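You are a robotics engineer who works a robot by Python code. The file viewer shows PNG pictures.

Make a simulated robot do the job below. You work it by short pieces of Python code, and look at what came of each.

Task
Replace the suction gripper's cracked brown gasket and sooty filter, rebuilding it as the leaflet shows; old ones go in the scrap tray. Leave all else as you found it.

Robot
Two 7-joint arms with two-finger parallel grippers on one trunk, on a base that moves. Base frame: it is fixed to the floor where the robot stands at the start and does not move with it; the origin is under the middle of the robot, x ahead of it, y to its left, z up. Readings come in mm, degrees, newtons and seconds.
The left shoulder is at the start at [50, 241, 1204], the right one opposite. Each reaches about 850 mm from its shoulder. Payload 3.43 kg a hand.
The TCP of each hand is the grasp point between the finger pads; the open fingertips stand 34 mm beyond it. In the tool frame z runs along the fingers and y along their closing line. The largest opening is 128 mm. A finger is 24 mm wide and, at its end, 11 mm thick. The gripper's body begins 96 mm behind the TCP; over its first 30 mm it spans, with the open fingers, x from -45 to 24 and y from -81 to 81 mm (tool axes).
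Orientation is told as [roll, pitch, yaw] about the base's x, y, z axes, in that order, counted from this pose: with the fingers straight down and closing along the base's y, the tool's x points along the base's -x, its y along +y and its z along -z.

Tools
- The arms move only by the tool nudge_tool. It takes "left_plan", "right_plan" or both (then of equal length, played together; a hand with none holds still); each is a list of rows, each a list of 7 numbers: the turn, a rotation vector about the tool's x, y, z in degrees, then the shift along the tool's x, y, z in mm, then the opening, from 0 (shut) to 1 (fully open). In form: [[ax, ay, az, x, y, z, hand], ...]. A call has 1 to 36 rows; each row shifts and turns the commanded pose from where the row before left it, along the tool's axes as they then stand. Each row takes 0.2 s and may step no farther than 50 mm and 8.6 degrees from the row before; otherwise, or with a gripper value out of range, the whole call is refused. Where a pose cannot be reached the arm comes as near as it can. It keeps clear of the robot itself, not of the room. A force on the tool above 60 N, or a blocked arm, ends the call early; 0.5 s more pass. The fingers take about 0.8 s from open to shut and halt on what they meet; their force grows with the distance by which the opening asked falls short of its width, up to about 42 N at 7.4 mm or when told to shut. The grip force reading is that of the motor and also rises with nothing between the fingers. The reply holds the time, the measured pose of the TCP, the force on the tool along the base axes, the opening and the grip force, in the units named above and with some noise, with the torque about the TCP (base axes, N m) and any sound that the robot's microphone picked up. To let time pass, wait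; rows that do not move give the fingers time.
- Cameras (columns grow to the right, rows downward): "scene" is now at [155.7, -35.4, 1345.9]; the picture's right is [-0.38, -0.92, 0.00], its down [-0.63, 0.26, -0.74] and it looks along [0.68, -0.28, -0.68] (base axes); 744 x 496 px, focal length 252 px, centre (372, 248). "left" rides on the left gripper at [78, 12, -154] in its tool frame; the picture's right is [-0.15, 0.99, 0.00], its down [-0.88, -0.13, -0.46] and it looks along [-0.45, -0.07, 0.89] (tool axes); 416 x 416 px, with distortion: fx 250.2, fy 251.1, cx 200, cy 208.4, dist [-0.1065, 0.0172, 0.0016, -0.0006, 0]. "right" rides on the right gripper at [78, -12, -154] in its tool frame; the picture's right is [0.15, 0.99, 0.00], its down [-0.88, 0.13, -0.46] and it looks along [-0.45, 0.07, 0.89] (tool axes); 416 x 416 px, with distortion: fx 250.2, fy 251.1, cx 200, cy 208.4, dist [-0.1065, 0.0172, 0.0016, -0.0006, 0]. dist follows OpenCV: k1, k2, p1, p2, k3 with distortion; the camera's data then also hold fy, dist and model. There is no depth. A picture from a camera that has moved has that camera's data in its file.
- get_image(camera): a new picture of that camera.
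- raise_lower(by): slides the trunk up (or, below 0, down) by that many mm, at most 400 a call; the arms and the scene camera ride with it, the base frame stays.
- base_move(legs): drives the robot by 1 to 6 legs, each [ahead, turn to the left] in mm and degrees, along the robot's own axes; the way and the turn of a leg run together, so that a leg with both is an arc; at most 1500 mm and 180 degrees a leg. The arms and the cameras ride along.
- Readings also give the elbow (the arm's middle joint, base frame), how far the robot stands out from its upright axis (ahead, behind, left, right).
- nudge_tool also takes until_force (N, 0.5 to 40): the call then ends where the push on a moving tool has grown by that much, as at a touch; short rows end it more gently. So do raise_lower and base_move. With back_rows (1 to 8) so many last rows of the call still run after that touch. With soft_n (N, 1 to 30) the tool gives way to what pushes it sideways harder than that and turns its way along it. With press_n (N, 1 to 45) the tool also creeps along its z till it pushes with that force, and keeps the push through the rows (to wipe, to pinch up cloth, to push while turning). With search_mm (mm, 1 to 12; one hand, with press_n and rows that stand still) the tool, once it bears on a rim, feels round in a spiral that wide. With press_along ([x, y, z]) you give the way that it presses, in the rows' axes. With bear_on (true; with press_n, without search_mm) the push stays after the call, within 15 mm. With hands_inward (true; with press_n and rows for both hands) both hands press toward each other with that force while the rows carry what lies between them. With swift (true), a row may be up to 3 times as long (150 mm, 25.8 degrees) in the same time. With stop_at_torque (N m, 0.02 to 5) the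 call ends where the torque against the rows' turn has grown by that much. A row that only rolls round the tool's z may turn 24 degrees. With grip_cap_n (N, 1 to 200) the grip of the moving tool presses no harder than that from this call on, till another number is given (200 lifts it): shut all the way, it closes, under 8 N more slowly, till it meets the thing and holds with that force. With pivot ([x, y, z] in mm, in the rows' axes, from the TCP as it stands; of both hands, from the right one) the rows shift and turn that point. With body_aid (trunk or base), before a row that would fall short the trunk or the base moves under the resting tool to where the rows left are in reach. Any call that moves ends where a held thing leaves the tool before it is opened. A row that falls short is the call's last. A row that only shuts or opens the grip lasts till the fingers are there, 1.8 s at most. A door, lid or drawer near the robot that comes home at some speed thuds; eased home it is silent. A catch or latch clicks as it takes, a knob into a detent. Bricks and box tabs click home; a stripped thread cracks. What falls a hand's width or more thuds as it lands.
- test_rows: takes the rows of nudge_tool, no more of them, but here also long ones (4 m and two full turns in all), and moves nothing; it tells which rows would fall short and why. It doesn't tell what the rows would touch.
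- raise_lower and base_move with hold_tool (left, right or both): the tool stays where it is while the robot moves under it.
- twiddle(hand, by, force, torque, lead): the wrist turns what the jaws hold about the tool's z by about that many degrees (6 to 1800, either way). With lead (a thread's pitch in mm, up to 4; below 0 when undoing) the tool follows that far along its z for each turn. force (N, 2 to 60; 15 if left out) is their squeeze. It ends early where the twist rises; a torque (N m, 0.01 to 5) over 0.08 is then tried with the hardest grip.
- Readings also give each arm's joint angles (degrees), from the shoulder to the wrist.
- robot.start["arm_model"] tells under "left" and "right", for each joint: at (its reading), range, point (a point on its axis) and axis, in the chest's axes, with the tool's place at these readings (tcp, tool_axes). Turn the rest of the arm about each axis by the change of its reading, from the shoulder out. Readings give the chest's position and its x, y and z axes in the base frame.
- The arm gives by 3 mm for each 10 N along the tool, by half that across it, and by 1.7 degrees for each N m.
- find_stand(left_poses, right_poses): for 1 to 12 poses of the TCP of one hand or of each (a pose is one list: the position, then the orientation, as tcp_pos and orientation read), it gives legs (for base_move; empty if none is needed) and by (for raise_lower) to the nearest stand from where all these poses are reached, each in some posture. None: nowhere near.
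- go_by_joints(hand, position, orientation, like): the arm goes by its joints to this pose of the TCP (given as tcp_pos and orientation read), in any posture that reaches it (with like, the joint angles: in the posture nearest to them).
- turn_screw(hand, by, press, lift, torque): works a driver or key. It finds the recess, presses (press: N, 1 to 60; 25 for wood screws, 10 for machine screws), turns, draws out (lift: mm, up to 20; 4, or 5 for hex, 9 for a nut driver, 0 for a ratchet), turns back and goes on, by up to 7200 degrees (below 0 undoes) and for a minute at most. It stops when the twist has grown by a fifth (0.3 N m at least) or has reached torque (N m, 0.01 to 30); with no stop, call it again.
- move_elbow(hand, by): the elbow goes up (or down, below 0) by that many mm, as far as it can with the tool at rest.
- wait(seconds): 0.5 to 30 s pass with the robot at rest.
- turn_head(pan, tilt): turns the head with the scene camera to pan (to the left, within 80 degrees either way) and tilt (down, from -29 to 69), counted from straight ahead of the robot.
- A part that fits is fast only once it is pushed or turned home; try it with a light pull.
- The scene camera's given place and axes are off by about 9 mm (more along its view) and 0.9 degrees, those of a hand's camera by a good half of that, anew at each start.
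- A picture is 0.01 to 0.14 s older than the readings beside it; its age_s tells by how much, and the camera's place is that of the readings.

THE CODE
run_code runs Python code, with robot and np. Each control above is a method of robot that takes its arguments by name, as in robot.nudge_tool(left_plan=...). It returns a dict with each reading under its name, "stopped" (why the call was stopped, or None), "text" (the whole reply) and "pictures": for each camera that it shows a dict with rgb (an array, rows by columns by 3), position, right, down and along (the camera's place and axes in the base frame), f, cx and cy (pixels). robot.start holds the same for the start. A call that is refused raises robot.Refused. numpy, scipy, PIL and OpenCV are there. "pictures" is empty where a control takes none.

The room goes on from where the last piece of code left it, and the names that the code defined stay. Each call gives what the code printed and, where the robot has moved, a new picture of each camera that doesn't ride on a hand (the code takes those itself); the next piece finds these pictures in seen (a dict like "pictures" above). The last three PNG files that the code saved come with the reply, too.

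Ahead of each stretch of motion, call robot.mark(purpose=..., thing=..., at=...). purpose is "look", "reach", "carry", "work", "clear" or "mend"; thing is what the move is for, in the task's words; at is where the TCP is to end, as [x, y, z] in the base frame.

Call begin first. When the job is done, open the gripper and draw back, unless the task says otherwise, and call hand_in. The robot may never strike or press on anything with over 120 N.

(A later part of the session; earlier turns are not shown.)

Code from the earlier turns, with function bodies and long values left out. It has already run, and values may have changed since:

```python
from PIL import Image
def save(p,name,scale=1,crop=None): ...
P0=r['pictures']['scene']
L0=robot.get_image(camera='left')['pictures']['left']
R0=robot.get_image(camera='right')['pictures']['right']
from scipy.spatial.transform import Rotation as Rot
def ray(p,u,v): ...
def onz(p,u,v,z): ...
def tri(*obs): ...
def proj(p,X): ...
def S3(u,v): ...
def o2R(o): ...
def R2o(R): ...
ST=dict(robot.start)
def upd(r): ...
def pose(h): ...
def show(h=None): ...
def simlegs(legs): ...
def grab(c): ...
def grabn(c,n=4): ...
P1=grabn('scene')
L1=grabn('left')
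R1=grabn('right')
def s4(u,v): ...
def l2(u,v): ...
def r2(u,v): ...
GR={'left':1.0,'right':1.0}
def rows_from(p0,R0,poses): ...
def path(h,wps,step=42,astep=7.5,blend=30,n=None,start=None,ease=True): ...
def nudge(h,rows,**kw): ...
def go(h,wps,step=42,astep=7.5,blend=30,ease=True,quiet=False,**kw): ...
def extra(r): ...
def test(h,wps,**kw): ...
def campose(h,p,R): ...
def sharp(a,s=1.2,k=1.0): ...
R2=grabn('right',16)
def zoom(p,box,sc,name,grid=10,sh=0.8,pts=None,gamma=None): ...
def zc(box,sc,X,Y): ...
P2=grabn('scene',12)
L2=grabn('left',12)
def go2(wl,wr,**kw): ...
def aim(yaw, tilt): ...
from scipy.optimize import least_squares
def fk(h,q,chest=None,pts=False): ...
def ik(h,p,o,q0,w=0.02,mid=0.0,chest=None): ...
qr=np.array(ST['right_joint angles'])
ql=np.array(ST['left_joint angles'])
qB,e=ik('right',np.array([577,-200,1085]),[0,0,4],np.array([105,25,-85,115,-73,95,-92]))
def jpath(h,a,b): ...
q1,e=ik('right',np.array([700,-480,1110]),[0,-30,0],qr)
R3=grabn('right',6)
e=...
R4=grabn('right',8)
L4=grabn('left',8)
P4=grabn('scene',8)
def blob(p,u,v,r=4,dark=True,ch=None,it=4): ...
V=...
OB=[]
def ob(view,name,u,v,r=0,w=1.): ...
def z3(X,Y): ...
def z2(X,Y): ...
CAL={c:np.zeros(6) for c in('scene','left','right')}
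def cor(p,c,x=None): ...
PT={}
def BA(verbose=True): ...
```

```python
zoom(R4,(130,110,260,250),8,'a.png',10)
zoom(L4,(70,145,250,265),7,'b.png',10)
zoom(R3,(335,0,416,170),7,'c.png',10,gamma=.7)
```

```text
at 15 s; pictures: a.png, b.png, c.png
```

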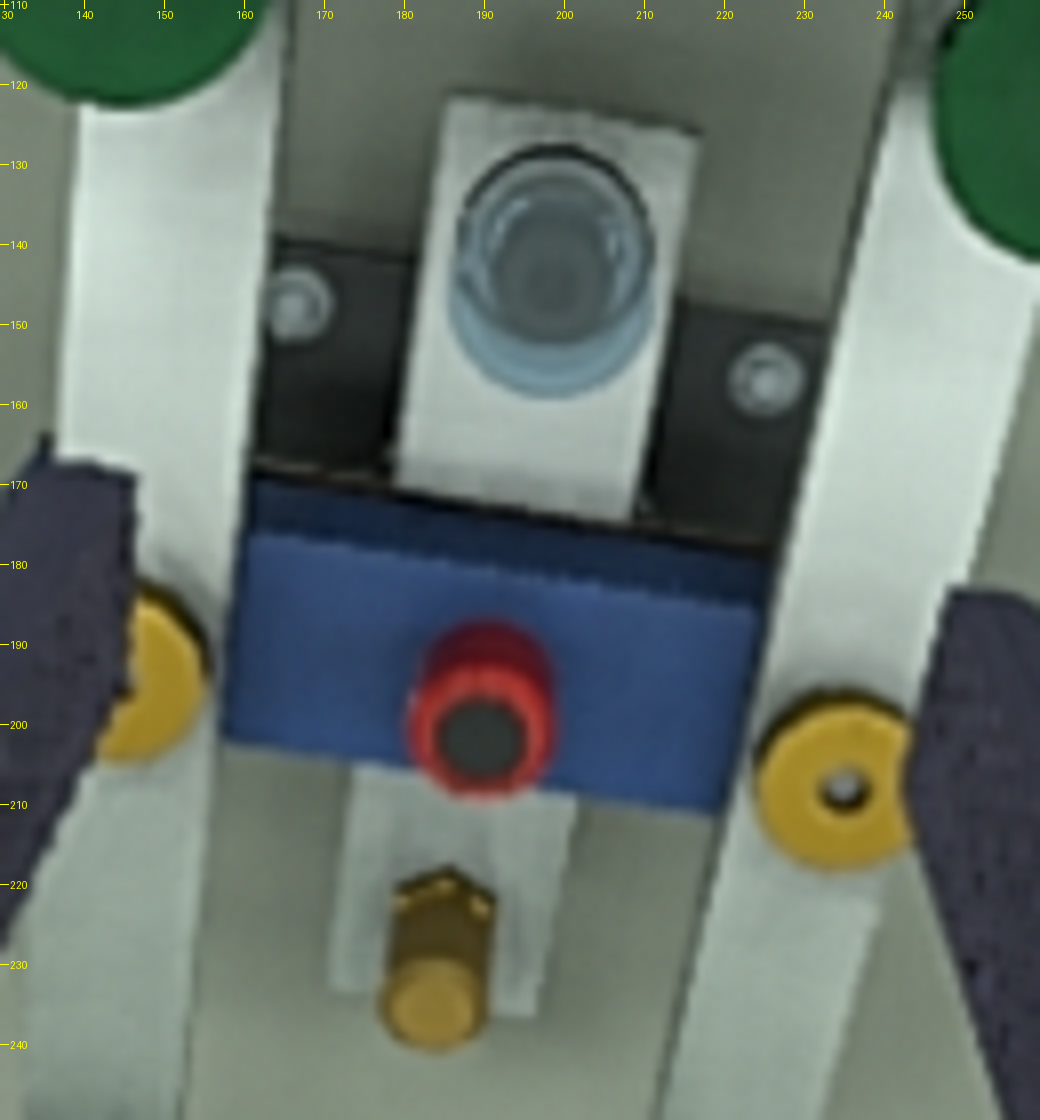

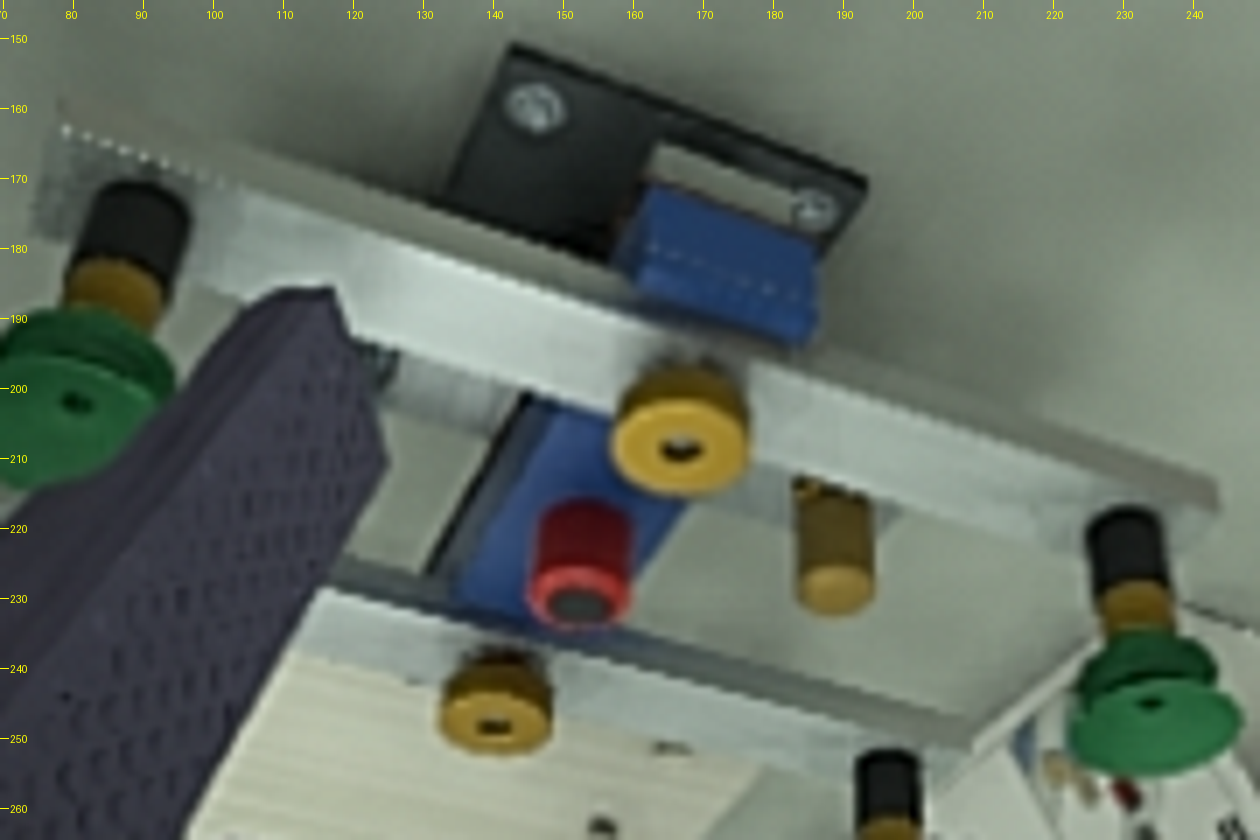

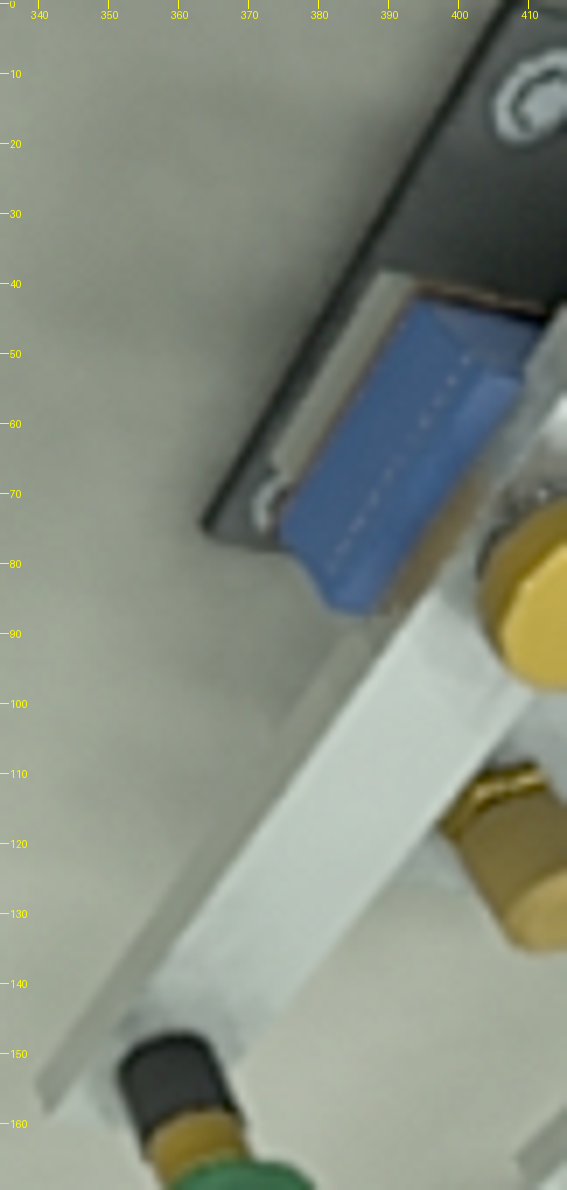

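```python
def C(v): return cor(V[v][1],V[v][0])
YAW=2.8;CEN=np.array([637.4,-200.7,0])
def A(u,v,z): 
    c,s=np.cos(np.radians(YAW)),np.sin(np.radians(YAW));return CEN+np.array([u*c-v*s,u*s+v*c,z])
def toA(X):
    c,s=np.cos(np.radians(YAW)),np.sin(np.radians(YAW));d=np.array(X)-CEN;return np.array([d[0]*c+d[1]*s,-d[0]*s+d[1]*c,d[2]]).round(1)
r4=lambda X,Y:(C('R4'),*zc((130,110),8,X,Y)); l4=lambda X,Y:(C('L4'),*zc((70,145),7,X,Y)); l2=lambda X,Y:(C('L2'),*zc((0,0),5,X,Y)); p2=lambda X,Y:(C('P2'),*zc((260,235),6,X,Y)); r3=lambda X,Y:(C('R3'),*zc((335,0),7,X,Y))
for n,o in {'nutL':[r4(838,787),l4(680,446),l2(697,676),p2(184,535)],'nutR':[l4(496,718),l2(257,763),p2(566,391)],
'bowltop':[r4(551,297),l2(408,435),p2(457,682)],'bowlbot':[r4(556,243),l2(463,432),p2(470,748)],'sil':[r4(433,1003),l4(834,590),p2(335,343)],
'platFL':[r4(701,132),l2(524,333),p2(430,852)],'platFR':[r4(448,93),p2(566,782)],'platBL':[r4(537,1016),l2(695,946)],
'barL FL':[p2(253,1068),l4(65,128)],'barL BL':[l4(1218,510),l2(862,1108)],'barR FL':[p2(708,850),l2(142,191)],
'baseFL':[l4(512,47),l2(738,452)],'manL top F':[l4(650,243),l2(787,552),p2(155,712)],'manL bot F':[l4(652,182),l2(806,549)]}.items():
    X,e=tri(*o);print(n,X,toA(X),e)
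def onplaneA(o,axis,val):
    c,d=ray(*o);c=toA(c).astype(float);d=toA(CEN+d*1000)/1000;return (c+d*(val-c[axis])/d[axis]).round(1)
print('bowl w',onplaneA(r4(449,297),2,945),onplaneA(r4(654,297),2,945))
print('nut w',onplaneA(l4(610,440),2,962),onplaneA(l4(750,452),2,962))
print('man top',[onplaneA(r4(*x),2,938) for x in[(248,533),(758,605),(222,738),(724,812)]])
print('bar',[onplaneA(r4(*x),2,942) for x in[(68,300),(262,300),(830,330),(1025,340)]])
print('end L',[onplaneA(l4(*x),1,80) for x in[(660,143),(652,178),(651,184),(650,243),(816,222),(814,302)]])
print('end R',[onplaneA(r3(*x),1,-80) for x in[(380,272),(412,283),(418,297),(470,355),(330,572),(278,530),(273,460)]])
```

```text
nutL [ 634.  -141.4  960.1] [-5.000e-01  5.940e+01  9.601e+02] [0.4, 0.0, 0.9, 0.6]
nutR [ 639.8 -260.5  959.7] [-5.000e-01 -5.980e+01  9.597e+02] [0.6, 1.1, 1.2]
bowltop [ 569.3 -203.4  945.4] [-6.820e+01  6.000e-01  9.454e+02] [0.3, 0.8, 0.6]
bowlbot [ 568.3 -203.7  907.5] [-6.920e+01  4.000e-01  9.075e+02] [0.3, 0.7, 0.8]
sil [ 704.7 -197.8  936.8] [ 6.740e+01 -4.000e-01  9.368e+02] [0.3, 0.1, 0.4]
platFL [ 546.4 -183.9  900.6] [-90.1  21.2 900.6] [0.9, 0.4, 0.7]
platFR [ 548.1 -226.4  906.5] [-90.4 -21.3 906.5] [0.1, 0.1]
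platBL [ 724.  -174.3  905.1] [ 87.8  22.1 905.1] [0.3, 0.3]
barL FL [ 500.2 -133.6  942. ] [-133.8   73.7  942. ] [1.2, 1.2]
barL BL [ 771.8 -125.3  935.8] [137.9  68.7 935.8] [0.8, 0.8]
barR FL [ 504.3 -252.8  942.2] [-135.5  -45.5  942.2] [0.8, 0.8]
baseFL [ 584.8 -142.3  853.1] [-49.7  60.9 853.1] [0.1, 0.1]
manL top F [ 610.9 -120.8  923.1] [-22.6  81.1 923.1] [5.7, 0.6, 5.4]
manL bot F [ 612.1 -116.3  913.6] [-21.1  85.5 913.6] [0.9, 0.9]
bowl w [-65.5 -15.2 945. ] [-70.8  15.9 945. ]
nut w [-15.1  56.9 962. ] [ 12.6  66.1 962. ]
man top [array([-19.6, -42.9, 938. ]), array([-21.1,  43.2, 938. ]), array([ 18.6, -43.8, 938. ]), array([ 18.2,  45.3, 938. ])]
bar [array([-55. , -74.3, 942. ]), array([-59.7, -44.1, 942. ]), array([-69.7,  44.3, 942. ]), array([-73.5,  75. , 942. ])]
end L [array([-17.1,  80. , 892.5]), array([-18.4,  80. , 905.2]), array([-18.5,  80. , 907.3]), array([-17.8,  80. , 925.9]), array([ 22.1,  80. , 899.5]), array([ 21.2,  80. , 926.2])]
end R [array([-17.1, -80. , 890.9]), array([-19.3, -80. , 900.8]), array([-18.6, -80. , 904.5]), array([-18.3, -80. , 925.1]), array([ 19.2, -80. , 925.1]), array([ 22.5, -80. , 905. ]), array([ 15.9, -80. , 891.9])]
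at 15 s; pictures: none, as the robot has not moved
```

```python
np.set_printoptions(suppress=True,linewidth=160)
def toolcam(h):
    s=1 if h=='left' else -1
    c=campose(h,np.zeros(3),np.eye(3));return cor(c,h)
# check nominal mount against the reported one
p,R=pose('right');print(R.T@(R4['position']-p),R.T@R4['right'],R.T@R4['down'],R.T@R4['along'])
p,R=pose('left');print(R.T@(L4['position']-p),R.T@L4['right'],R.T@L4['down'],R.T@L4['along'])
a=zoom(R4,(110,155,170,215),8,None,10,gamma=.6);b=zoom(R4,(230,170,290,230),8,None,10,gamma=.6)
c=zoom(L4,(90,175,150,235),8,None,10,gamma=.6);d=zoom(L4,(265,150,325,210),8,None,10,gamma=.6)
e=zoom(R1,(80,150,140,210),8,None,10,gamma=.6);f=zoom(R1,(255,175,315,235),8,None,10,gamma=.6)
def sheet(ims,name,cols=2):
    w=max(i.width for i in ims);h=max(i.height for i in ims);S=Image.new('RGB',(w*cols,h*(-(-len(ims)//cols))))
    for k,i in enumerate(ims): S.paste(i,(k%cols*w,k//cols*h))
    S.save(name)
sheet([a,b,c,d,e,f],'a.png')
```

```text
[  77.6053791    -9.84224869 -151.48305277] [ 0.14615912  0.98926187 -0.00062659] [-0.88008763  0.12976343 -0.45662718] [-0.45175436  0.06735787  0.88958379]
[  76.23936354   10.56290993 -154.28585282] [-0.14580518  0.98924886 -0.00245432] [-0.88050734 -0.13090798 -0.45554571] [-0.45103673 -0.06420949  0.89023449]
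at 15 s; pictures: a.png
```

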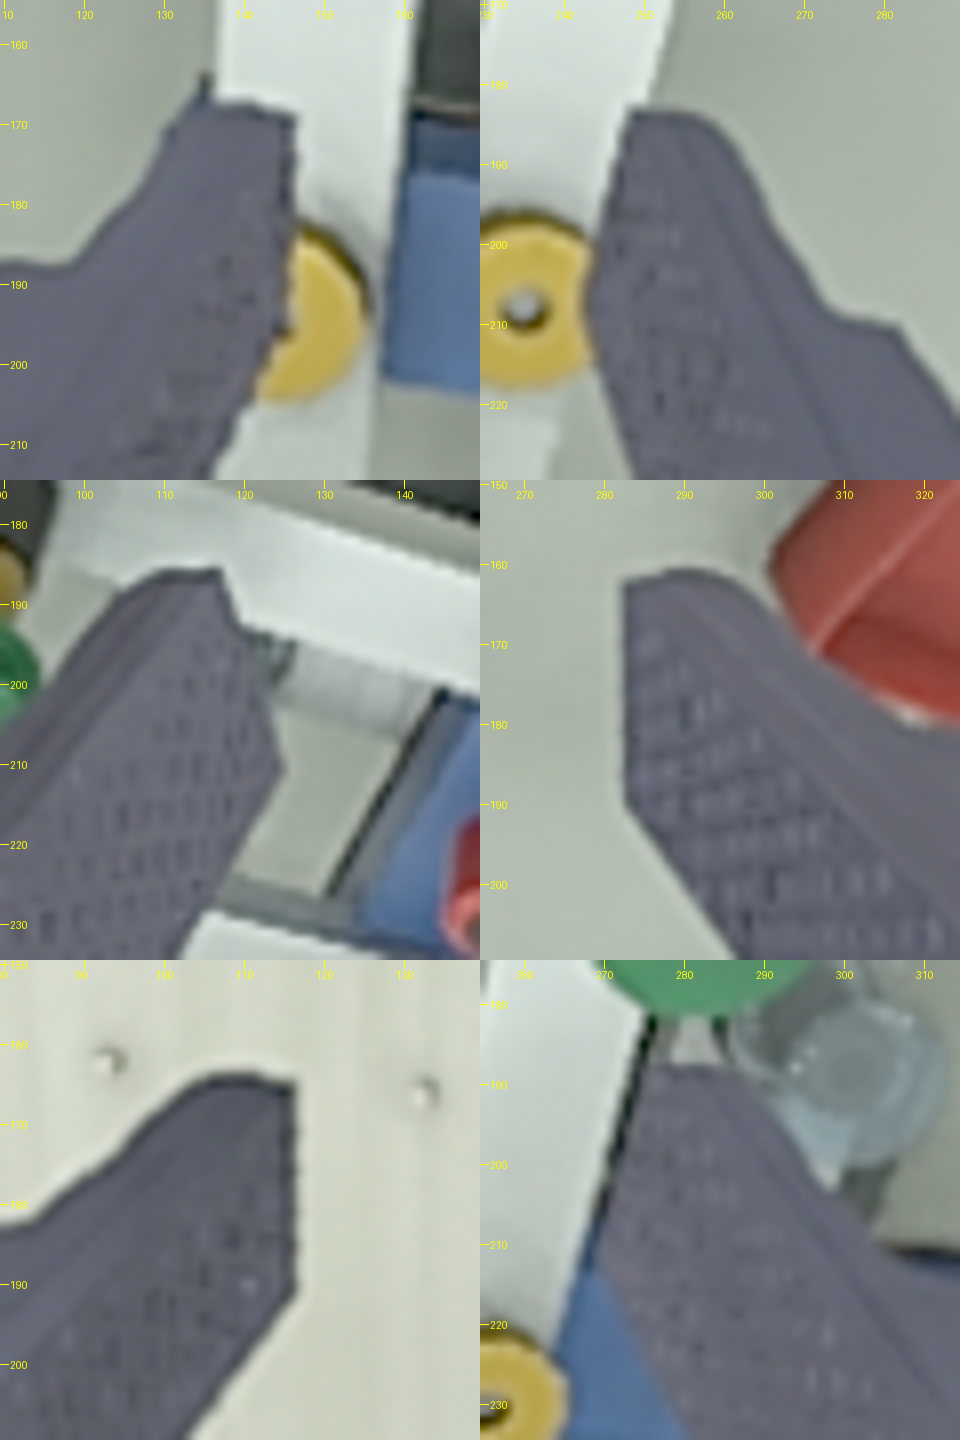

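```python
def rest(s=0.5): return upd(robot.wait(seconds=s))
for h,P,S in[('left',L0,robot.start),('right',R0,robot.start)]:
    print(h,o2R(S[h+'_orientation']).T@(P['position']-np.array(S[h+'_tcp_pos'])))
rest();show()
for h in('left','right'):
    p,R=pose(h)
    for i in range(3):
        q=grab(h);print(h,q['position'],(R.T@(q['position']-p)).round(1))
print(R4['position'],L4['position'])
def tz(h,u,v,z=34):
    return onz(toolcam(h),u,v,z).round(1)
print('R80',tz('right',146.5,168.8),tz('right',145.5,194),tz('right',248,183),tz('right',242.4,207.5))
print('R128',tz('right',116.5,164.7),tz('right',116.5,190.7),tz('right',275.5,187.5),tz('right',269,212.5))
print('L128',tz('left',116.8,185.5),tz('left',124.8,210.5),tz('left',282.4,162),tz('left',282.7,189.5))
```

```text
left [  76.67998644   11.80523032 -155.47963281]
right [  77.1887921   -11.46576658 -153.86551456]
left p [589.6, 13.8, 1095.6] o [-0.1, -22.3, -50.2] F [0.0, -0.3, -0.3] T [-0.01, 0.01, 0.02] gap 128.1 gf 0.1 q [108.3, 61.1, -85.0, 132.5, -77.2, 78.5, -158.1]
right p [576.4, -199.9, 1100.9] o [0.1, 0.0, 3.8] F [-0.1, 0.0, -0.5] T [0.0, -0.02, 0.05] gap 80.2 gf 0.0 q [108.5, 25.3, -84.1, 112.4, -69.2, 96.0, -93.3]
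t 15.8 stopped None base [226.5, -151.6, 1.2] chest [228.9, -150.6, 1203.5]
left [ 515.3  119.9 1209.4] [  76.2   10.6 -154.3]
left [ 515.3  119.9 1209.4] [  76.2   10.6 -154.3]
left [ 515.3  119.9 1209.4] [  76.2   10.6 -154.3]
right [ 500.3 -216.  1254.7] [  77.   -10.8 -153.8]
right [ 500.3 -216.  1254.7] [  77.   -10.8 -153.8]
right [ 500.3 -216.  1254.7] [  77.   -10.8 -153.8]
[ 499.5 -214.9 1252.2] [ 515.3  119.9 1209.4]
R80 [ 11.8 -45.8  34. ] [ -9.9 -45.5  34. ] [12.  35.7 34. ] [-10.2  36.1  34. ]
R128 [ 11.9 -69.7  34. ] [-10.4 -69.6  34. ] [11.6 59.  34. ] [-11.5  59.8  34. ]
L128 [ 13.3 -65.4  34. ] [ -9.  -65.2  34. ] [14.  62.6 34. ] [-8.5 62.8 34. ]
at 16 s; pictures: scene
```

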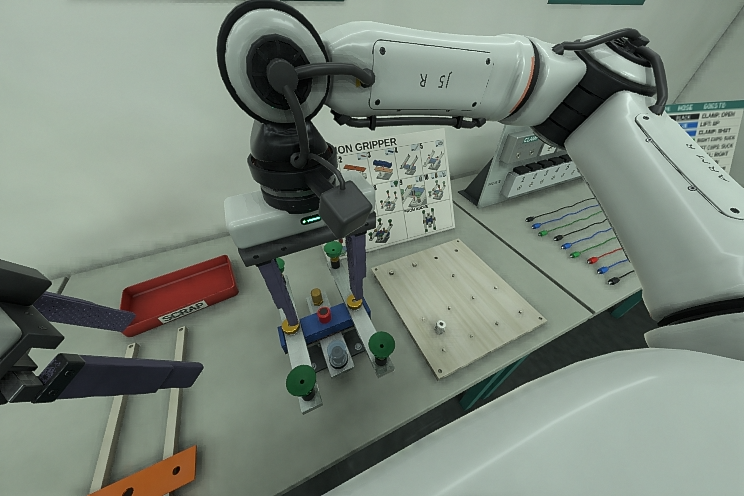

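```python
R5=grabn('right',8);L5=grabn('left',8)
for o in OB:
    if o[0]=='R4' and o[1] in('cFR','cFL','red','g1','bFL','filt'):
        rr={'cFR':5,'cFL':5,'red':7,'g1':5,'bFL':4,'filt':4}[o[1]]
        print(o[1],o[2:4],blob(R5,o[2],o[3],rr))
for k in('position','right','down','along'): print(k,R4[k],R5[k],L4[k],L5[k])
print(L1['position'],L2['position'],P1['position'],P2['position'],P4['position'],grab('scene')['position'])
r=robot.get_image(camera='right');print(r['text'],r['taken'])
```

```text
cFR (np.float64(145.14), np.float64(101.54)) (np.float64(144.73), np.float64(101.29))
cFL (np.float64(264.38), np.float64(122.43)) (np.float64(263.88), np.float64(122.19))
red (np.float64(189.59), np.float64(202.08)) (np.float64(189.18), np.float64(201.89))
g1 (np.float64(367.65), np.float64(143.38)) (np.float64(366.84), np.float64(143.31))
bFL (np.float64(90.11), np.float64(59.37)) (np.float64(89.45), np.float64(59.23))
filt (np.float64(49.86), np.float64(107.01)) (np.float64(49.27), np.float64(106.83))
position [ 499.5 -214.9 1252.2] [ 500.3 -216.  1254.7] [ 515.3  119.9 1209.4] [ 515.3  119.9 1209.4]
right [-0.2114  0.9774 -0.0011] [-0.2126  0.9771  0.0011] [0.8462 0.5298 0.056 ] [0.8462 0.5299 0.0556]
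down [0.8695 0.1886 0.4564] [0.8698 0.1888 0.4559] [ 0.3108 -0.5763  0.7558] [ 0.311  -0.5761  0.7559]
along [ 0.4464  0.0956 -0.8897] [ 0.4453  0.0979 -0.89  ] [ 0.4328 -0.6222 -0.6524] [ 0.4327 -0.6224 -0.6523]
[ 582.4  -57.  1274.8] [ 582.2  -56.9 1275. ] [ 385.  -182.2 1345.9] [ 385.  -182.1 1345.2] [ 385.  -182.  1346.1] [ 385.1 -182.  1346.1]
taken
at 16 s; pictures: none, as the robot has not moved
```

```python
TP={'L0':([434.1,72.8,1120.3],[0.1,0,0.1]),'R0':([298.9,-221.9,1130.0],[0,.1,.1]),'L2':([661.0,-64.7,1120.7],[0,0,1.6]),'R1':([533.9,-364.2,1129.9],[0,0,1.5]),'R3':([688.0,-479.9,1123.0],[0,-30.1,-.1]),'R4':([576.3,-200.2,1100.7],[-.1,0,3.8]),'L4':([589.6,13.8,1095.6],[-.1,-22.3,-50.2])}
for v,(p,o) in TP.items():
    R=o2R(o);P=V[v][1];print(v,(R.T@(P['position']-np.array(p))).round(1),(R.T@P['right']).round(4),(R.T@P['along']).round(4))
print(o2R([.2,-58,-5]).T@(R2['position']-np.array([831.5,-445.4,1077.1])))
```

```text
L0 [  76.7   11.8 -155.5] [-0.1457  0.9893  0.0028] [-0.4512 -0.069   0.8897]
R0 [  77.2  -11.5 -153.9] [0.1436 0.9896 0.0008] [-0.4531  0.065   0.8891]
L2 [  78.6   10.  -154.3] [-0.1467  0.9892  0.0001] [-0.4526 -0.0672  0.8892]
R1 [  77.5  -11.4 -154.6] [0.1456 0.9893 0.0006] [-0.4512  0.0657  0.89  ]
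R3 [  78.   -10.8 -154.4] [ 0.1473  0.9891 -0.0012] [-0.4468  0.0676  0.8921]
R4 [  77.6   -9.8 -151.5] [ 0.1462  0.9893 -0.0006] [-0.4518  0.0674  0.8896]
L4 [  76.2   10.6 -154.3] [-0.1458  0.9892 -0.0025] [-0.451  -0.0642  0.8902]
[  76.96843051  -11.20622582 -154.9182404 ]
at 16 s; pictures: none, as the robot has not moved
```

```python
VREP=dict(V)
def tcpview(h,P,p,o):
    q=campose(h,np.array(p,float),o if np.shape(o)==(3,3) else o2R(o));q['rgb']=P['rgb'];return q
VT=dict(V)
for v,(p,o) in TP.items(): VT[v]=(V[v][0],tcpview(V[v][0],V[v][1],p,o))
FT=[('right',80.2,[(146.5,168.8,1,-1),(145.5,194,-1,-1),(248,183,1,1),(242.4,207.5,-1,1)]),
('right',128.1,[(116.5,164.7,1,-1),(116.5,190.7,-1,-1),(275.5,187.5,1,1),(269,212.5,-1,1)]),
('left',128.1,[(116.8,185.5,1,-1),(124.8,210.5,-1,-1),(282.4,162,1,1),(282.7,189.5,-1,1)])]
TC0={h:campose(h,np.zeros(3),np.eye(3)) for h in('left','right')}
DV={}
def BA(verbose=True,sp=.6,sa=.1,wf=1.):
    names=sorted({o[1] for o in OB if sum(k[1]==o[1] for k in OB)>1});cams=['scene','left','right'];vs=list(V)
    X0=[tri(*[(cor(V[o[0]][1],V[o[0]][0]),o[2],o[3]) for o in OB if o[1]==n])[0] for n in names]
    obs=[o for o in OB if o[1] in names];nv=len(vs)
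    byv={v:[o for o in obs if o[0]==v] for v in vs};obs=[o for v in vs for o in byv[v]]
    idx={v:[names.index(o[1]) for o in byv[v]] for v in vs};uv={v:np.array([o[2:5] for o in byv[v]]) for v in vs}
    def f(x):
        cs=x[:18].reshape(3,6);dv=x[18:18+6*nv].reshape(nv,6);X=x[18+6*nv:-3].reshape(-1,3);hw,zt,dg=x[-3:];out=[]
        for i,v in enumerate(vs):
            if idx[v]: out+=list(((np.atleast_2d(proj(cor(V[v][1],None,cs[cams.index(V[v][0])]+dv[i]),X[idx[v]]))-uv[v][:,:2])*uv[v][:,2:]/.25).ravel())
        for h,g,l in FT:
            c=cor(TC0[h],None,cs[cams.index(h)]);l=np.array(l)
            out+=list(((proj(c,np.c_[l[:,2]*hw,l[:,3]*(g+dg)/2,np.full(len(l),zt)])-l[:,:2])/.6*wf).ravel())
        out+=[(hw-11.5)/1,(zt-34)/.7,dg/.7]
        out+=list((cs/np.array([[5,5,9,.6,.6,.6],[3,3,5,.35,.35,.35],[3,3,5,.35,.35,.35]])).ravel())
        out+=list((dv/np.array([sp,sp,sp,sa,sa,sa])).ravel())
        return np.array(out)
    s=least_squares(f,np.r_[np.concatenate([CAL[c] for c in cams]),np.zeros(6*nv),np.ravel(X0),11.5,34,0],loss='soft_l1',f_scale=2,x_scale='jac')
    sd=np.sqrt(np.diag(np.linalg.inv(s.jac.T@s.jac)))
    for i,c in enumerate(cams): CAL[c]=s.x[6*i:6*i+6];print(c,CAL[c].round(2),'sd',sd[6*i:6*i+6].round(2))
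    for i,v in enumerate(vs): DV[v]=s.x[18+6*i:24+6*i]
    for i,n in enumerate(names):
        PT[n]=s.x[18+6*nv+3*i:][:3]
        if verbose is True or (verbose and n in verbose): print(n,PT[n].round(1),sd[18+6*nv+3*i:][:3].round(1))
    res=s.fun[:2*len(obs)].reshape(-1,2)*.25
    print('cost',round(s.cost,1),'finger',s.x[-3:].round(1),'rms',np.sqrt((res**2).mean()).round(2),[(o[0],o[1],r.round(1).tolist()) for o,r in zip(obs,res) if np.abs(r).max()>.7])
    print('dv',{v:DV[v][:3].round(1).tolist() for v in vs})
V=VREP;BA(['red','cFL','cFR','cBL','g2','filt'])
V=VT;BA(['red','cFL','cFR','cBL','g2','filt'])
```

```text
scene [  7.75  -0.19 -17.14  -0.47   0.76   0.68] sd [1.43 1.47 1.41 0.18 0.16 0.15]
left [ 0.2   0.31  8.09 -0.18 -0.22 -0.01] sd [0.59 0.68 1.15 0.17 0.14 0.12]
right [ 4.45  0.94  0.5   0.15 -0.17 -0.05] sd [0.61 0.66 1.18 0.16 0.15 0.1 ]
cBL [ 748.4 -132.8  996.7] [1.1 0.7 1.7]
cFL [ 520.9 -143.3  996.1] [0.6 0.5 1.1]
cFR [ 526.5 -262.3  995.6] [0.7 0.6 1.3]
filt [ 568.5 -416.9  891.8] [1.  0.9 1.9]
g2 [518.6 125.3 866.2] [1.  1.  1.8]
red [ 637.8 -197.6  965.5] [0.7 0.6 1.2]
cost 26.3 finger [11.2 33.9  0.9] rms 0.08 []
dv {'P0': [0.1, -0.1, 0.1], 'L0': [0.2, 0.1, -0.0], 'R0': [0.0, -0.0, -0.0], 'P2': [0.0, 0.1, -0.1], 'L2': [0.3, -0.4, -0.2], 'R1': [0.1, 0.0, 0.6], 'R3': [0.2, 0.3, -0.1], 'R4': [-1.3, 0.3, -0.7], 'L4': [-0.0, -0.7, 0.2]}
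scene [  9.51  -1.45 -18.88  -0.62   0.56   0.58] sd [1.39 1.46 1.42 0.18 0.16 0.15]
left [-0.23  0.81  6.94 -0.12 -0.12 -0.08] sd [0.59 0.68 1.17 0.16 0.14 0.12]
right [ 4.04  1.18  0.37  0.2  -0.04 -0.16] sd [0.58 0.67 1.2  0.16 0.14 0.09]
cBL [ 750.  -131.8  995.3] [1.1 0.7 1.7]
cFL [ 520.5 -143.3  995.1] [0.6 0.5 1.1]
cFR [ 526.3 -263.2  995.3] [0.7 0.5 1.3]
filt [ 568.7 -418.   891.2] [1.  0.9 1.9]
g2 [517.  127.1 865.9] [1.  1.  1.8]
red [ 638.5 -197.6  964.1] [0.7 0.6 1.2]
cost 21.6 finger [11.2 33.6  1.1] rms 0.08 []
dv {'P0': [0.1, -0.0, 0.0], 'L0': [0.1, 0.2, -0.0], 'R0': [0.0, -0.0, -0.0], 'P2': [0.0, -0.0, -0.1], 'L2': [-0.3, -0.0, -0.5], 'R1': [-0.3, 0.3, 0.1], 'R3': [0.2, -0.0, -0.4], 'R4': [-0.1, 0.1, 0.5], 'L4': [0.1, -0.5, 0.1]}
at 16 s; pictures: none, as the robot has not moved
```

```python
def fitA():
    global CEN,YAW
    c=(PT['cFL']+PT['cFR']+PT['cBL']+PT['cBR'])/4;d=PT['cBL']+PT['cBR']-PT['cFL']-PT['cFR']
    CEN=np.array([c[0],c[1],0]);YAW=np.degrees(np.arctan2(d[1],d[0]));print('CEN',CEN.round(1),'YAW',round(YAW,2),'red',toA(PT['red']))
fitA()
for n,o in {'nutL':[r4(838,787),l4(680,446),l2(697,676),p2(184,535)],'nutR':[l4(496,718),l2(257,763),p2(566,391)],
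'bowltop':[r4(551,297),l2(408,435),p2(457,682)],'bowlbot':[r4(556,243),l2(463,432),p2(470,748)],'sil':[r4(433,1003),l4(834,590),p2(335,343)]}.items():
    X,e=tri(*o);print(n,X,toA(X),e)
def snap(h,name=None,n=8):
    P=grabn(h,n)
    if h=='scene': q=P
    else: q=tcpview(h,P,*pose(h))
    if name: V[name]=(h,q)
    return cor(q,h)
pb=A(-68.3,0,956)
robot.mark(purpose='reach',thing='filter bowl',at=pb.tolist())
go('right',[(pb+[0,0,60],[0,0,YAW],50),(pb,None,50)],step=[35,22])
c=snap('right','R6');zoom(c,(60,60,340,300),4,'a.png',20,pts=proj(c,[A(-68.3,0,947.5),A(0,60,962),A(0,-60,962),A(0,0,964)]))
```

```text
CEN [ 638.1 -197.4    0. ] YAW 2.91 red [  0.4  -0.2 964.1]
nutL [ 634.9 -138.1  962.5] [ -0.2  59.4 962.5] [0.6, 0.6, 1.4, 0.5]
nutR [ 640.8 -256.9  962.2] [ -0.3 -59.5 962.2] [0.0, 1.1, 1.1]
bowltop [ 570.6 -200.4  945.6] [-67.5   0.5 945.6] [0.7, 0.9, 1.0]
bowlbot [ 569.6 -200.5  907.6] [-68.5   0.4 907.6] [0.3, 0.6, 0.4]
sil [ 705.  -194.6  939.8] [ 67.   -0.6 939.8] [0.3, 0.2, 0.1]
right p [570.7, -202.3, 955.7] o [-0.1, 0.2, 2.9] F [0.1, -0.2, -0.1] T [0.02, 0.01, 0.05] gap 49.6 gf 0.0 q [94.4, 25.8, -97.1, 119.1, -88.9, 83.6, -88.5]
t 17.6 stopped None base [226.5, -151.6, 1.2] chest [230.0, -150.7, 1206.2]
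  > right joints allow a turn about the tool's z of: [260.0, -80.0]
at 18 s; pictures: scene, a.png
```

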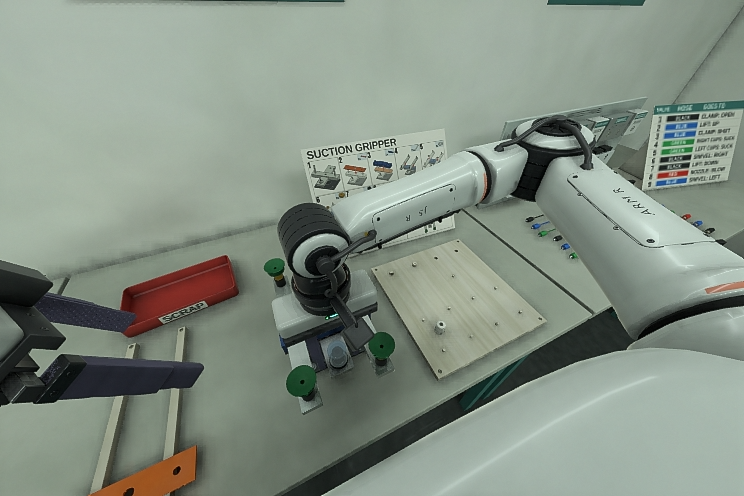

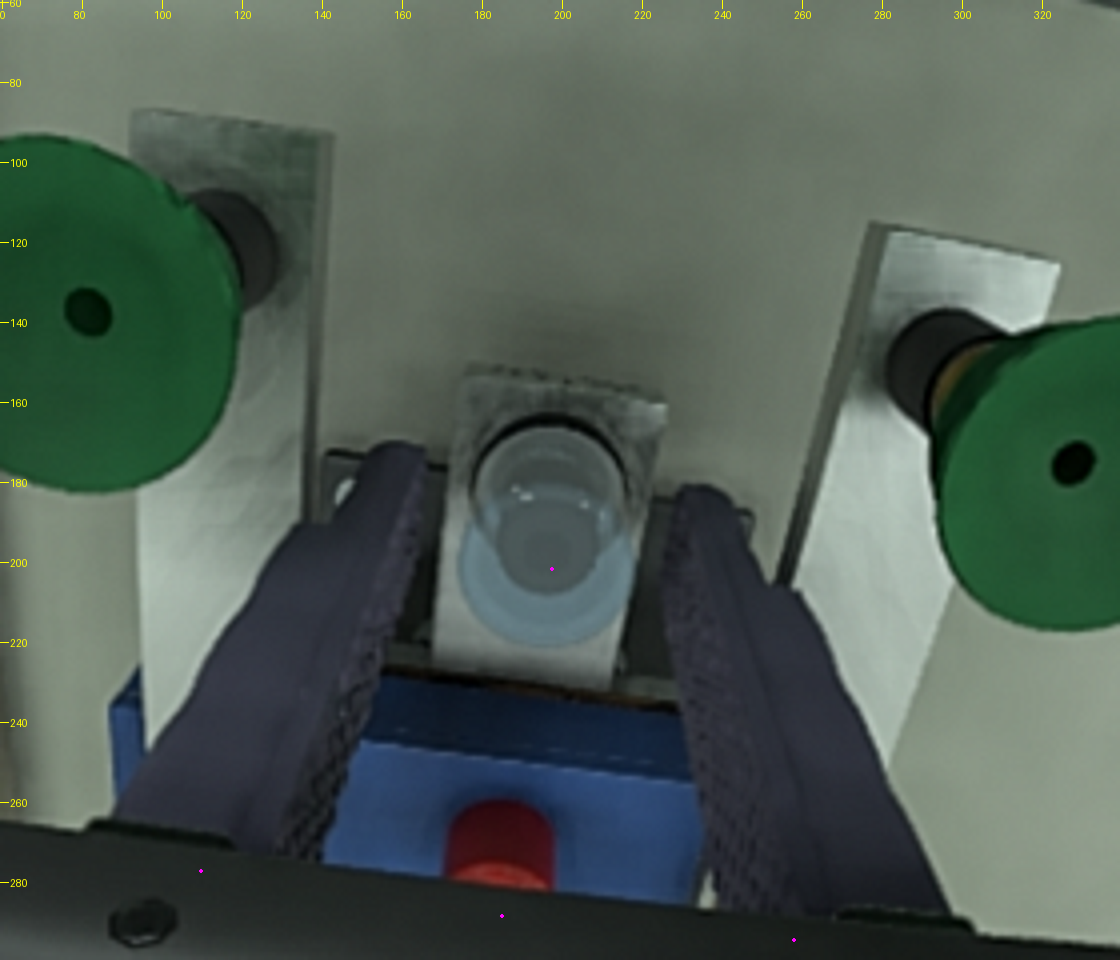

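```python
B6=(60,60)
ob('R6','cFR',*zc(B6,4,88,312),9);ob('R6','cFL',*zc(B6,4,1074,463),9)
ob('R6','bowl',*zc(B6,4,547,564),w=.7);ob('R4','bowl',*zc((130,110),8,551,297),w=.6);ob('L2','bowl',*zc((0,0),5,408,435),w=.6);ob('P2','bowl',*zc((260,235),6,457,682),w=.5)
BA(['bowl','red']);fitA()
def still(h,n=2,g=None): return [[0,0,0,0,0,0,GR[h] if g is None else g/128.]]*n
def shift(h,d,n=1,g=None):
    R=pose(h)[1];v=R.T@np.array(d,float)/n;return [[0,0,0,*map(float,v),GR[h] if g is None else g/128.]]*n
p=pose('right')[0];d=PT['bowl']-p;d[2]=0;print(d)
robot.mark(purpose='work',thing='filter bowl',at=(p+d).tolist())
r=nudge('right',shift('right',d,1,40)+still('right',1,0)+still('right',3,0),grip_cap_n=30);show('right');extra(r)
```

```text
scene [  9.52  -1.21 -18.93  -0.59   0.59   0.56] sd [1.39 1.42 1.38 0.17 0.16 0.15]
left [-0.11  0.81  7.07 -0.11 -0.15 -0.11] sd [0.58 0.65 1.16 0.15 0.14 0.12]
right [ 4.23  1.17  0.32  0.2  -0.08 -0.2 ] sd [0.55 0.6  1.15 0.15 0.14 0.09]
bowl [ 570.4 -201.2  945. ] [0.7 0.5 1.4]
red [ 638.6 -197.9  964. ] [0.6 0.5 1.2]
cost 24.2 finger [11.2 33.6  1.1] rms 0.09 []
dv {'P0': [0.1, -0.0, 0.0], 'L0': [0.1, 0.1, -0.0], 'R0': [-0.0, -0.0, 0.0], 'P2': [0.0, -0.0, -0.1], 'L2': [-0.4, 0.0, -0.4], 'R1': [-0.3, 0.2, 0.1], 'R3': [0.2, -0.0, -0.4], 'R4': [-0.2, 0.0, 0.5], 'L4': [0.1, -0.5, 0.1], 'R6': [0.3, 0.1, -0.0]}
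CEN [ 638.1 -197.7    0. ] YAW 2.89 red [  0.5  -0.2 964. ]
[-0.28656922  1.09863183  0.        ]
right p [570.9, -201.4, 955.5] o [-0.1, 0.1, 2.9] F [2.8, -1.5, 1.6] T [-0.03, -0.04, 0.03] gap 31.1 gf 27.8 q [94.5, 25.6, -97.0, 119.0, -88.9, 83.7, -88.4]
t 19.8 stopped None base [226.5, -151.6, 1.2] chest [230.2, -150.9, 1206.2]
  > right joints allow a turn about the tool's z of: [260.0, -80.0]
at 20 s; pictures: scene
```

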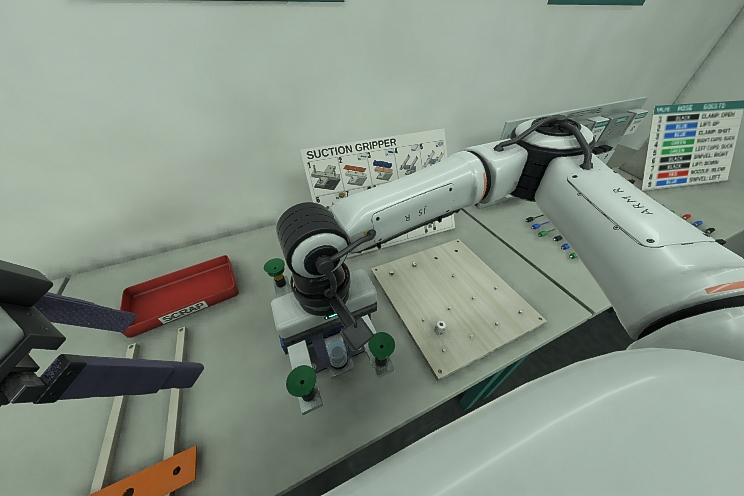

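```python
REC={};REC['bowl']=pose('right');B0=snap('right')
robot.mark(purpose='work',thing='filter bowl',at=(pose('right')[0]+[0,0,14]).tolist())
r=nudge('right',shift('right',[0,0,14],4),until_force=20);show('right');extra(r)
c=snap('right');sheet([zoom(B0,(130,120,270,260),4,None),zoom(c,(130,120,270,260),4,None)],'a.png')
```

```text
right p [571.0, -201.4, 955.5] o [-0.1, 0.1, 2.9] F [2.2, -2.1, 1.0] T [-0.01, -0.01, -0.02] gap 31.1 gf 27.9 q [94.3, 25.6, -96.9, 119.0, -88.9, 83.9, -88.4]
t 21.1 stopped stopped in row 4 (right hand): the force on the tool changed by as much as was asked; the commanded pose now lies on the row's line, as far along as the tool got base [226.5, -151.6, 1.2] chest [230.2, -151.0, 1206.4]
  > right joints allow a turn about the tool's z of: [260.0, -80.0]
  > stopped in row 4 (right hand): the force on the tool changed by as much as was asked; the commanded pose now lies on the row's line, as far along as the tool got
at 21 s; pictures: scene, a.png
```

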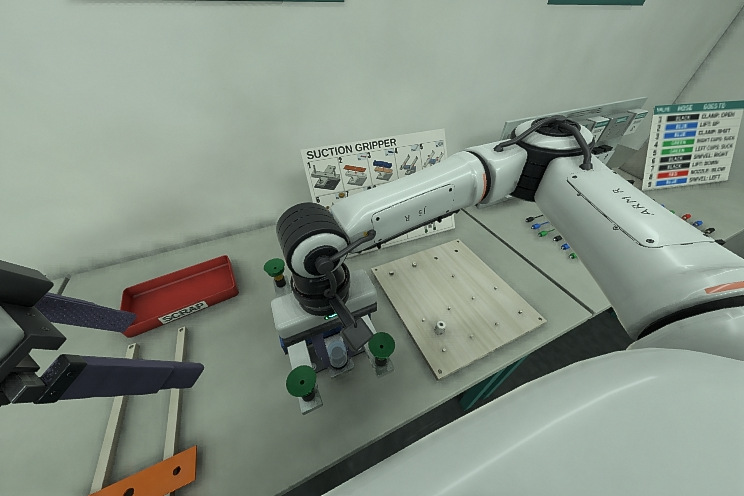

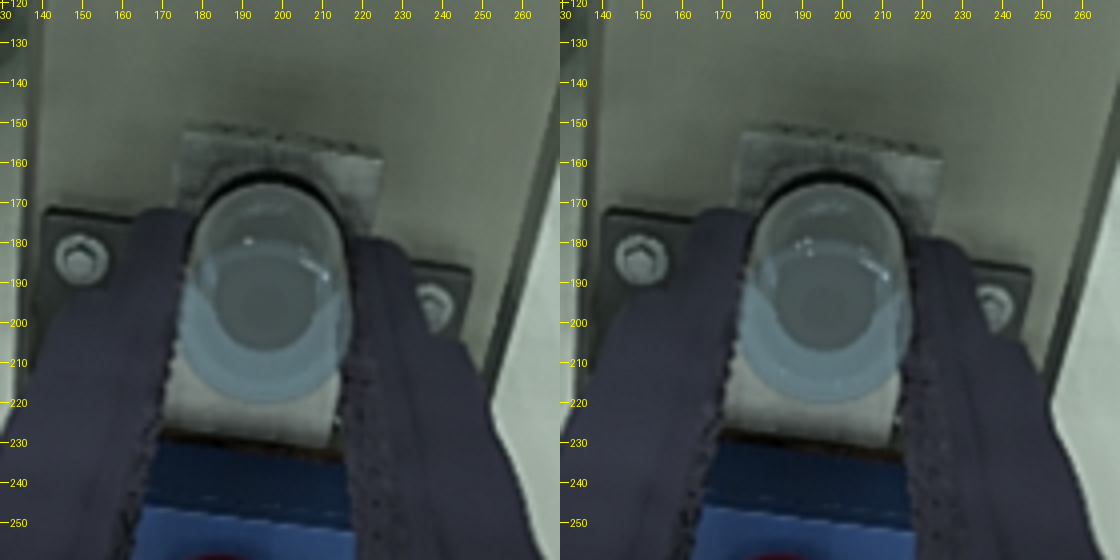

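```python
robot.mark(purpose='work',thing='filter bowl',at=pose('right')[0].tolist())
r=nudge('right',[[0,0,-7.5,0,0,0,0]]*6,stop_at_torque=0.4);show('right');extra(r)
c=snap('right');zoom(c,(100,100,300,280),5,'a.png')
```

```text
right p [571.3, -200.5, 956.2] o [-0.1, 0.2, 47.9] F [-1.0, 0.9, -1.0] T [0.0, -0.04, -0.03] gap 31.1 gf 27.7 q [93.5, 25.5, -96.0, 119.0, -89.4, 84.7, -133.3]
t 23.1 stopped None base [226.5, -151.6, 1.2] chest [229.9, -150.7, 1206.2]
  > right joints allow a turn about the tool's z of: [300.0, -30.0]
at 23 s; pictures: scene, a.png
```

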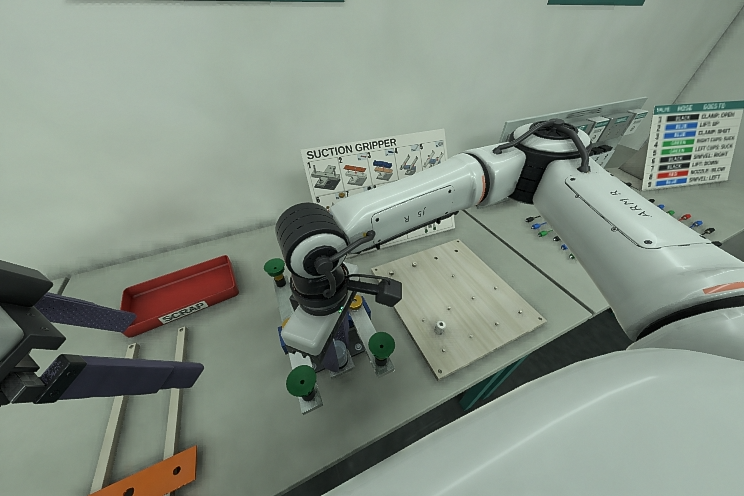

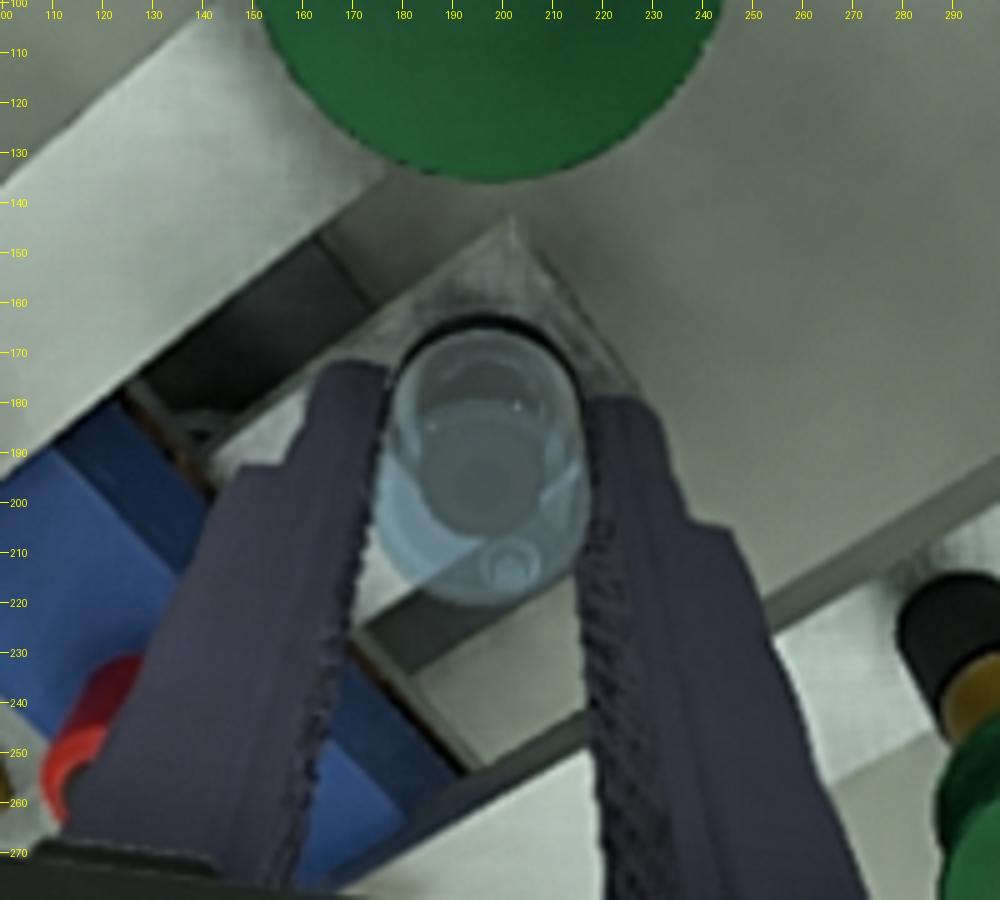

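```python
REC['bowl45']=pose('right')
robot.mark(purpose='work',thing='filter bowl',at=(pose('right')[0]+[0,0,14]).tolist())
r=nudge('right',shift('right',[0,0,14],4),until_force=15);show('right');extra(r)
c=snap('right');zoom(c,(100,100,300,280),5,'a.png')
```

```text
right p [571.3, -200.5, 956.2] o [-0.1, 0.2, 47.9] F [0.5, -0.3, 0.1] T [0.0, 0.03, 0.02] gap 31.1 gf 28.0 q [93.4, 25.5, -96.0, 119.0, -89.4, 84.8, -133.1]
t 24.2 stopped stopped in row 3 (right hand): the force on the tool changed by as much as was asked; the commanded pose now lies on the row's line, as far along as the tool got base [226.5, -151.6, 1.2] chest [230.0, -150.8, 1206.4]
  > right joints allow a turn about the tool's z of: [300.0, -30.0]
  > stopped in row 3 (right hand): the force on the tool changed by as much as was asked; the commanded pose now lies on the row's line, as far along as the tool got
at 24 s; pictures: scene, a.png
```

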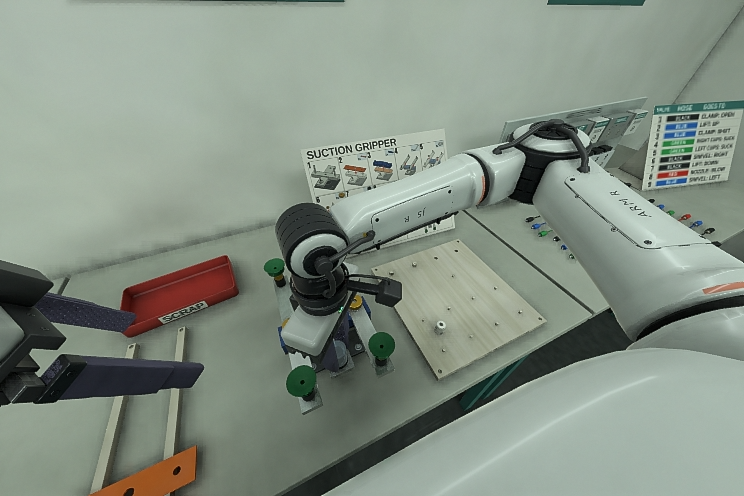

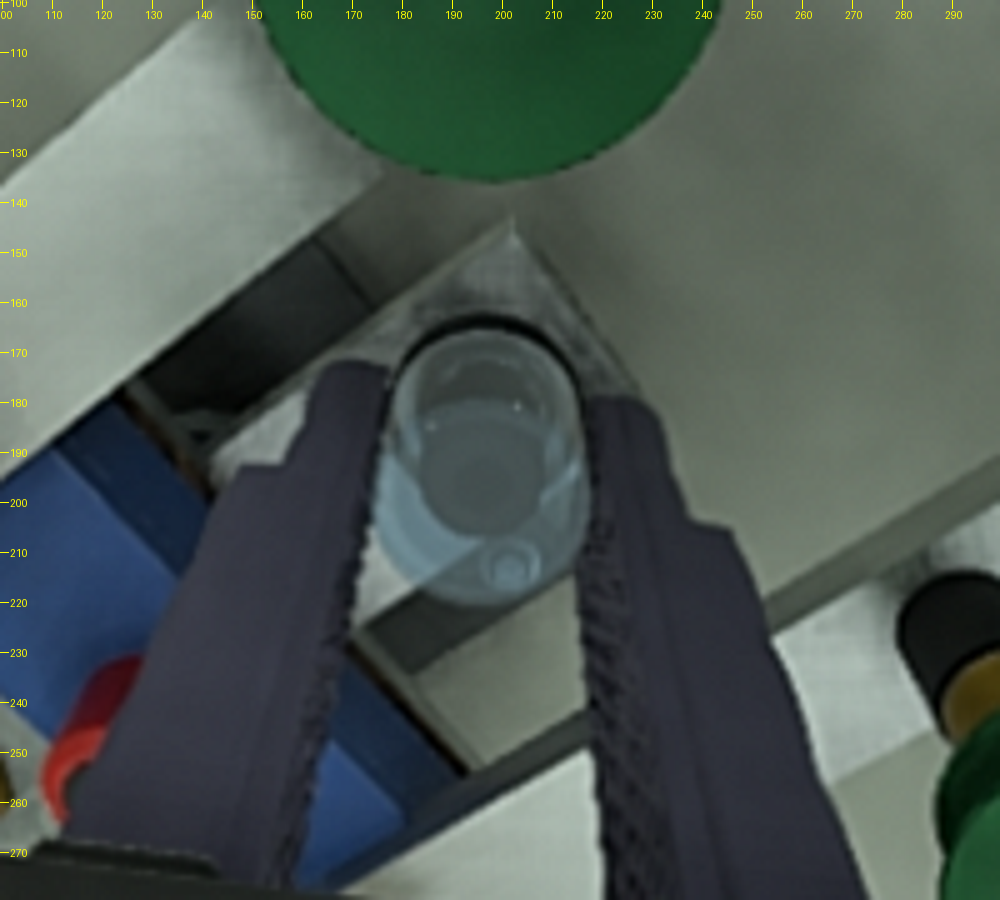

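```python
robot.mark(purpose='work',thing='filter bowl',at=(pose('right')[0]+[0,0,2]).tolist())
r=upd(robot.twiddle(hand='right',by=-360,force=25,lead=-2));show('right');extra(r)
c=snap('right');zoom(c,(100,100,300,280),5,'a.png')
```

```text
right p [570.0, -200.3, 958.3] o [0.1, 0.0, 47.7] F [-0.3, 0.3, -0.5] T [0.01, -0.04, 0.01] gap 48.2 gf 0.1 q [87.3, 26.2, -89.6, 119.4, -92.4, 90.4, -133.1]
t 55.0 stopped None base [226.5, -151.6, 1.2] chest [229.9, -150.8, 1206.2]
  > fingers rolled: -360.0
  > strokes: 3
at 55 s; pictures: scene, a.png
```

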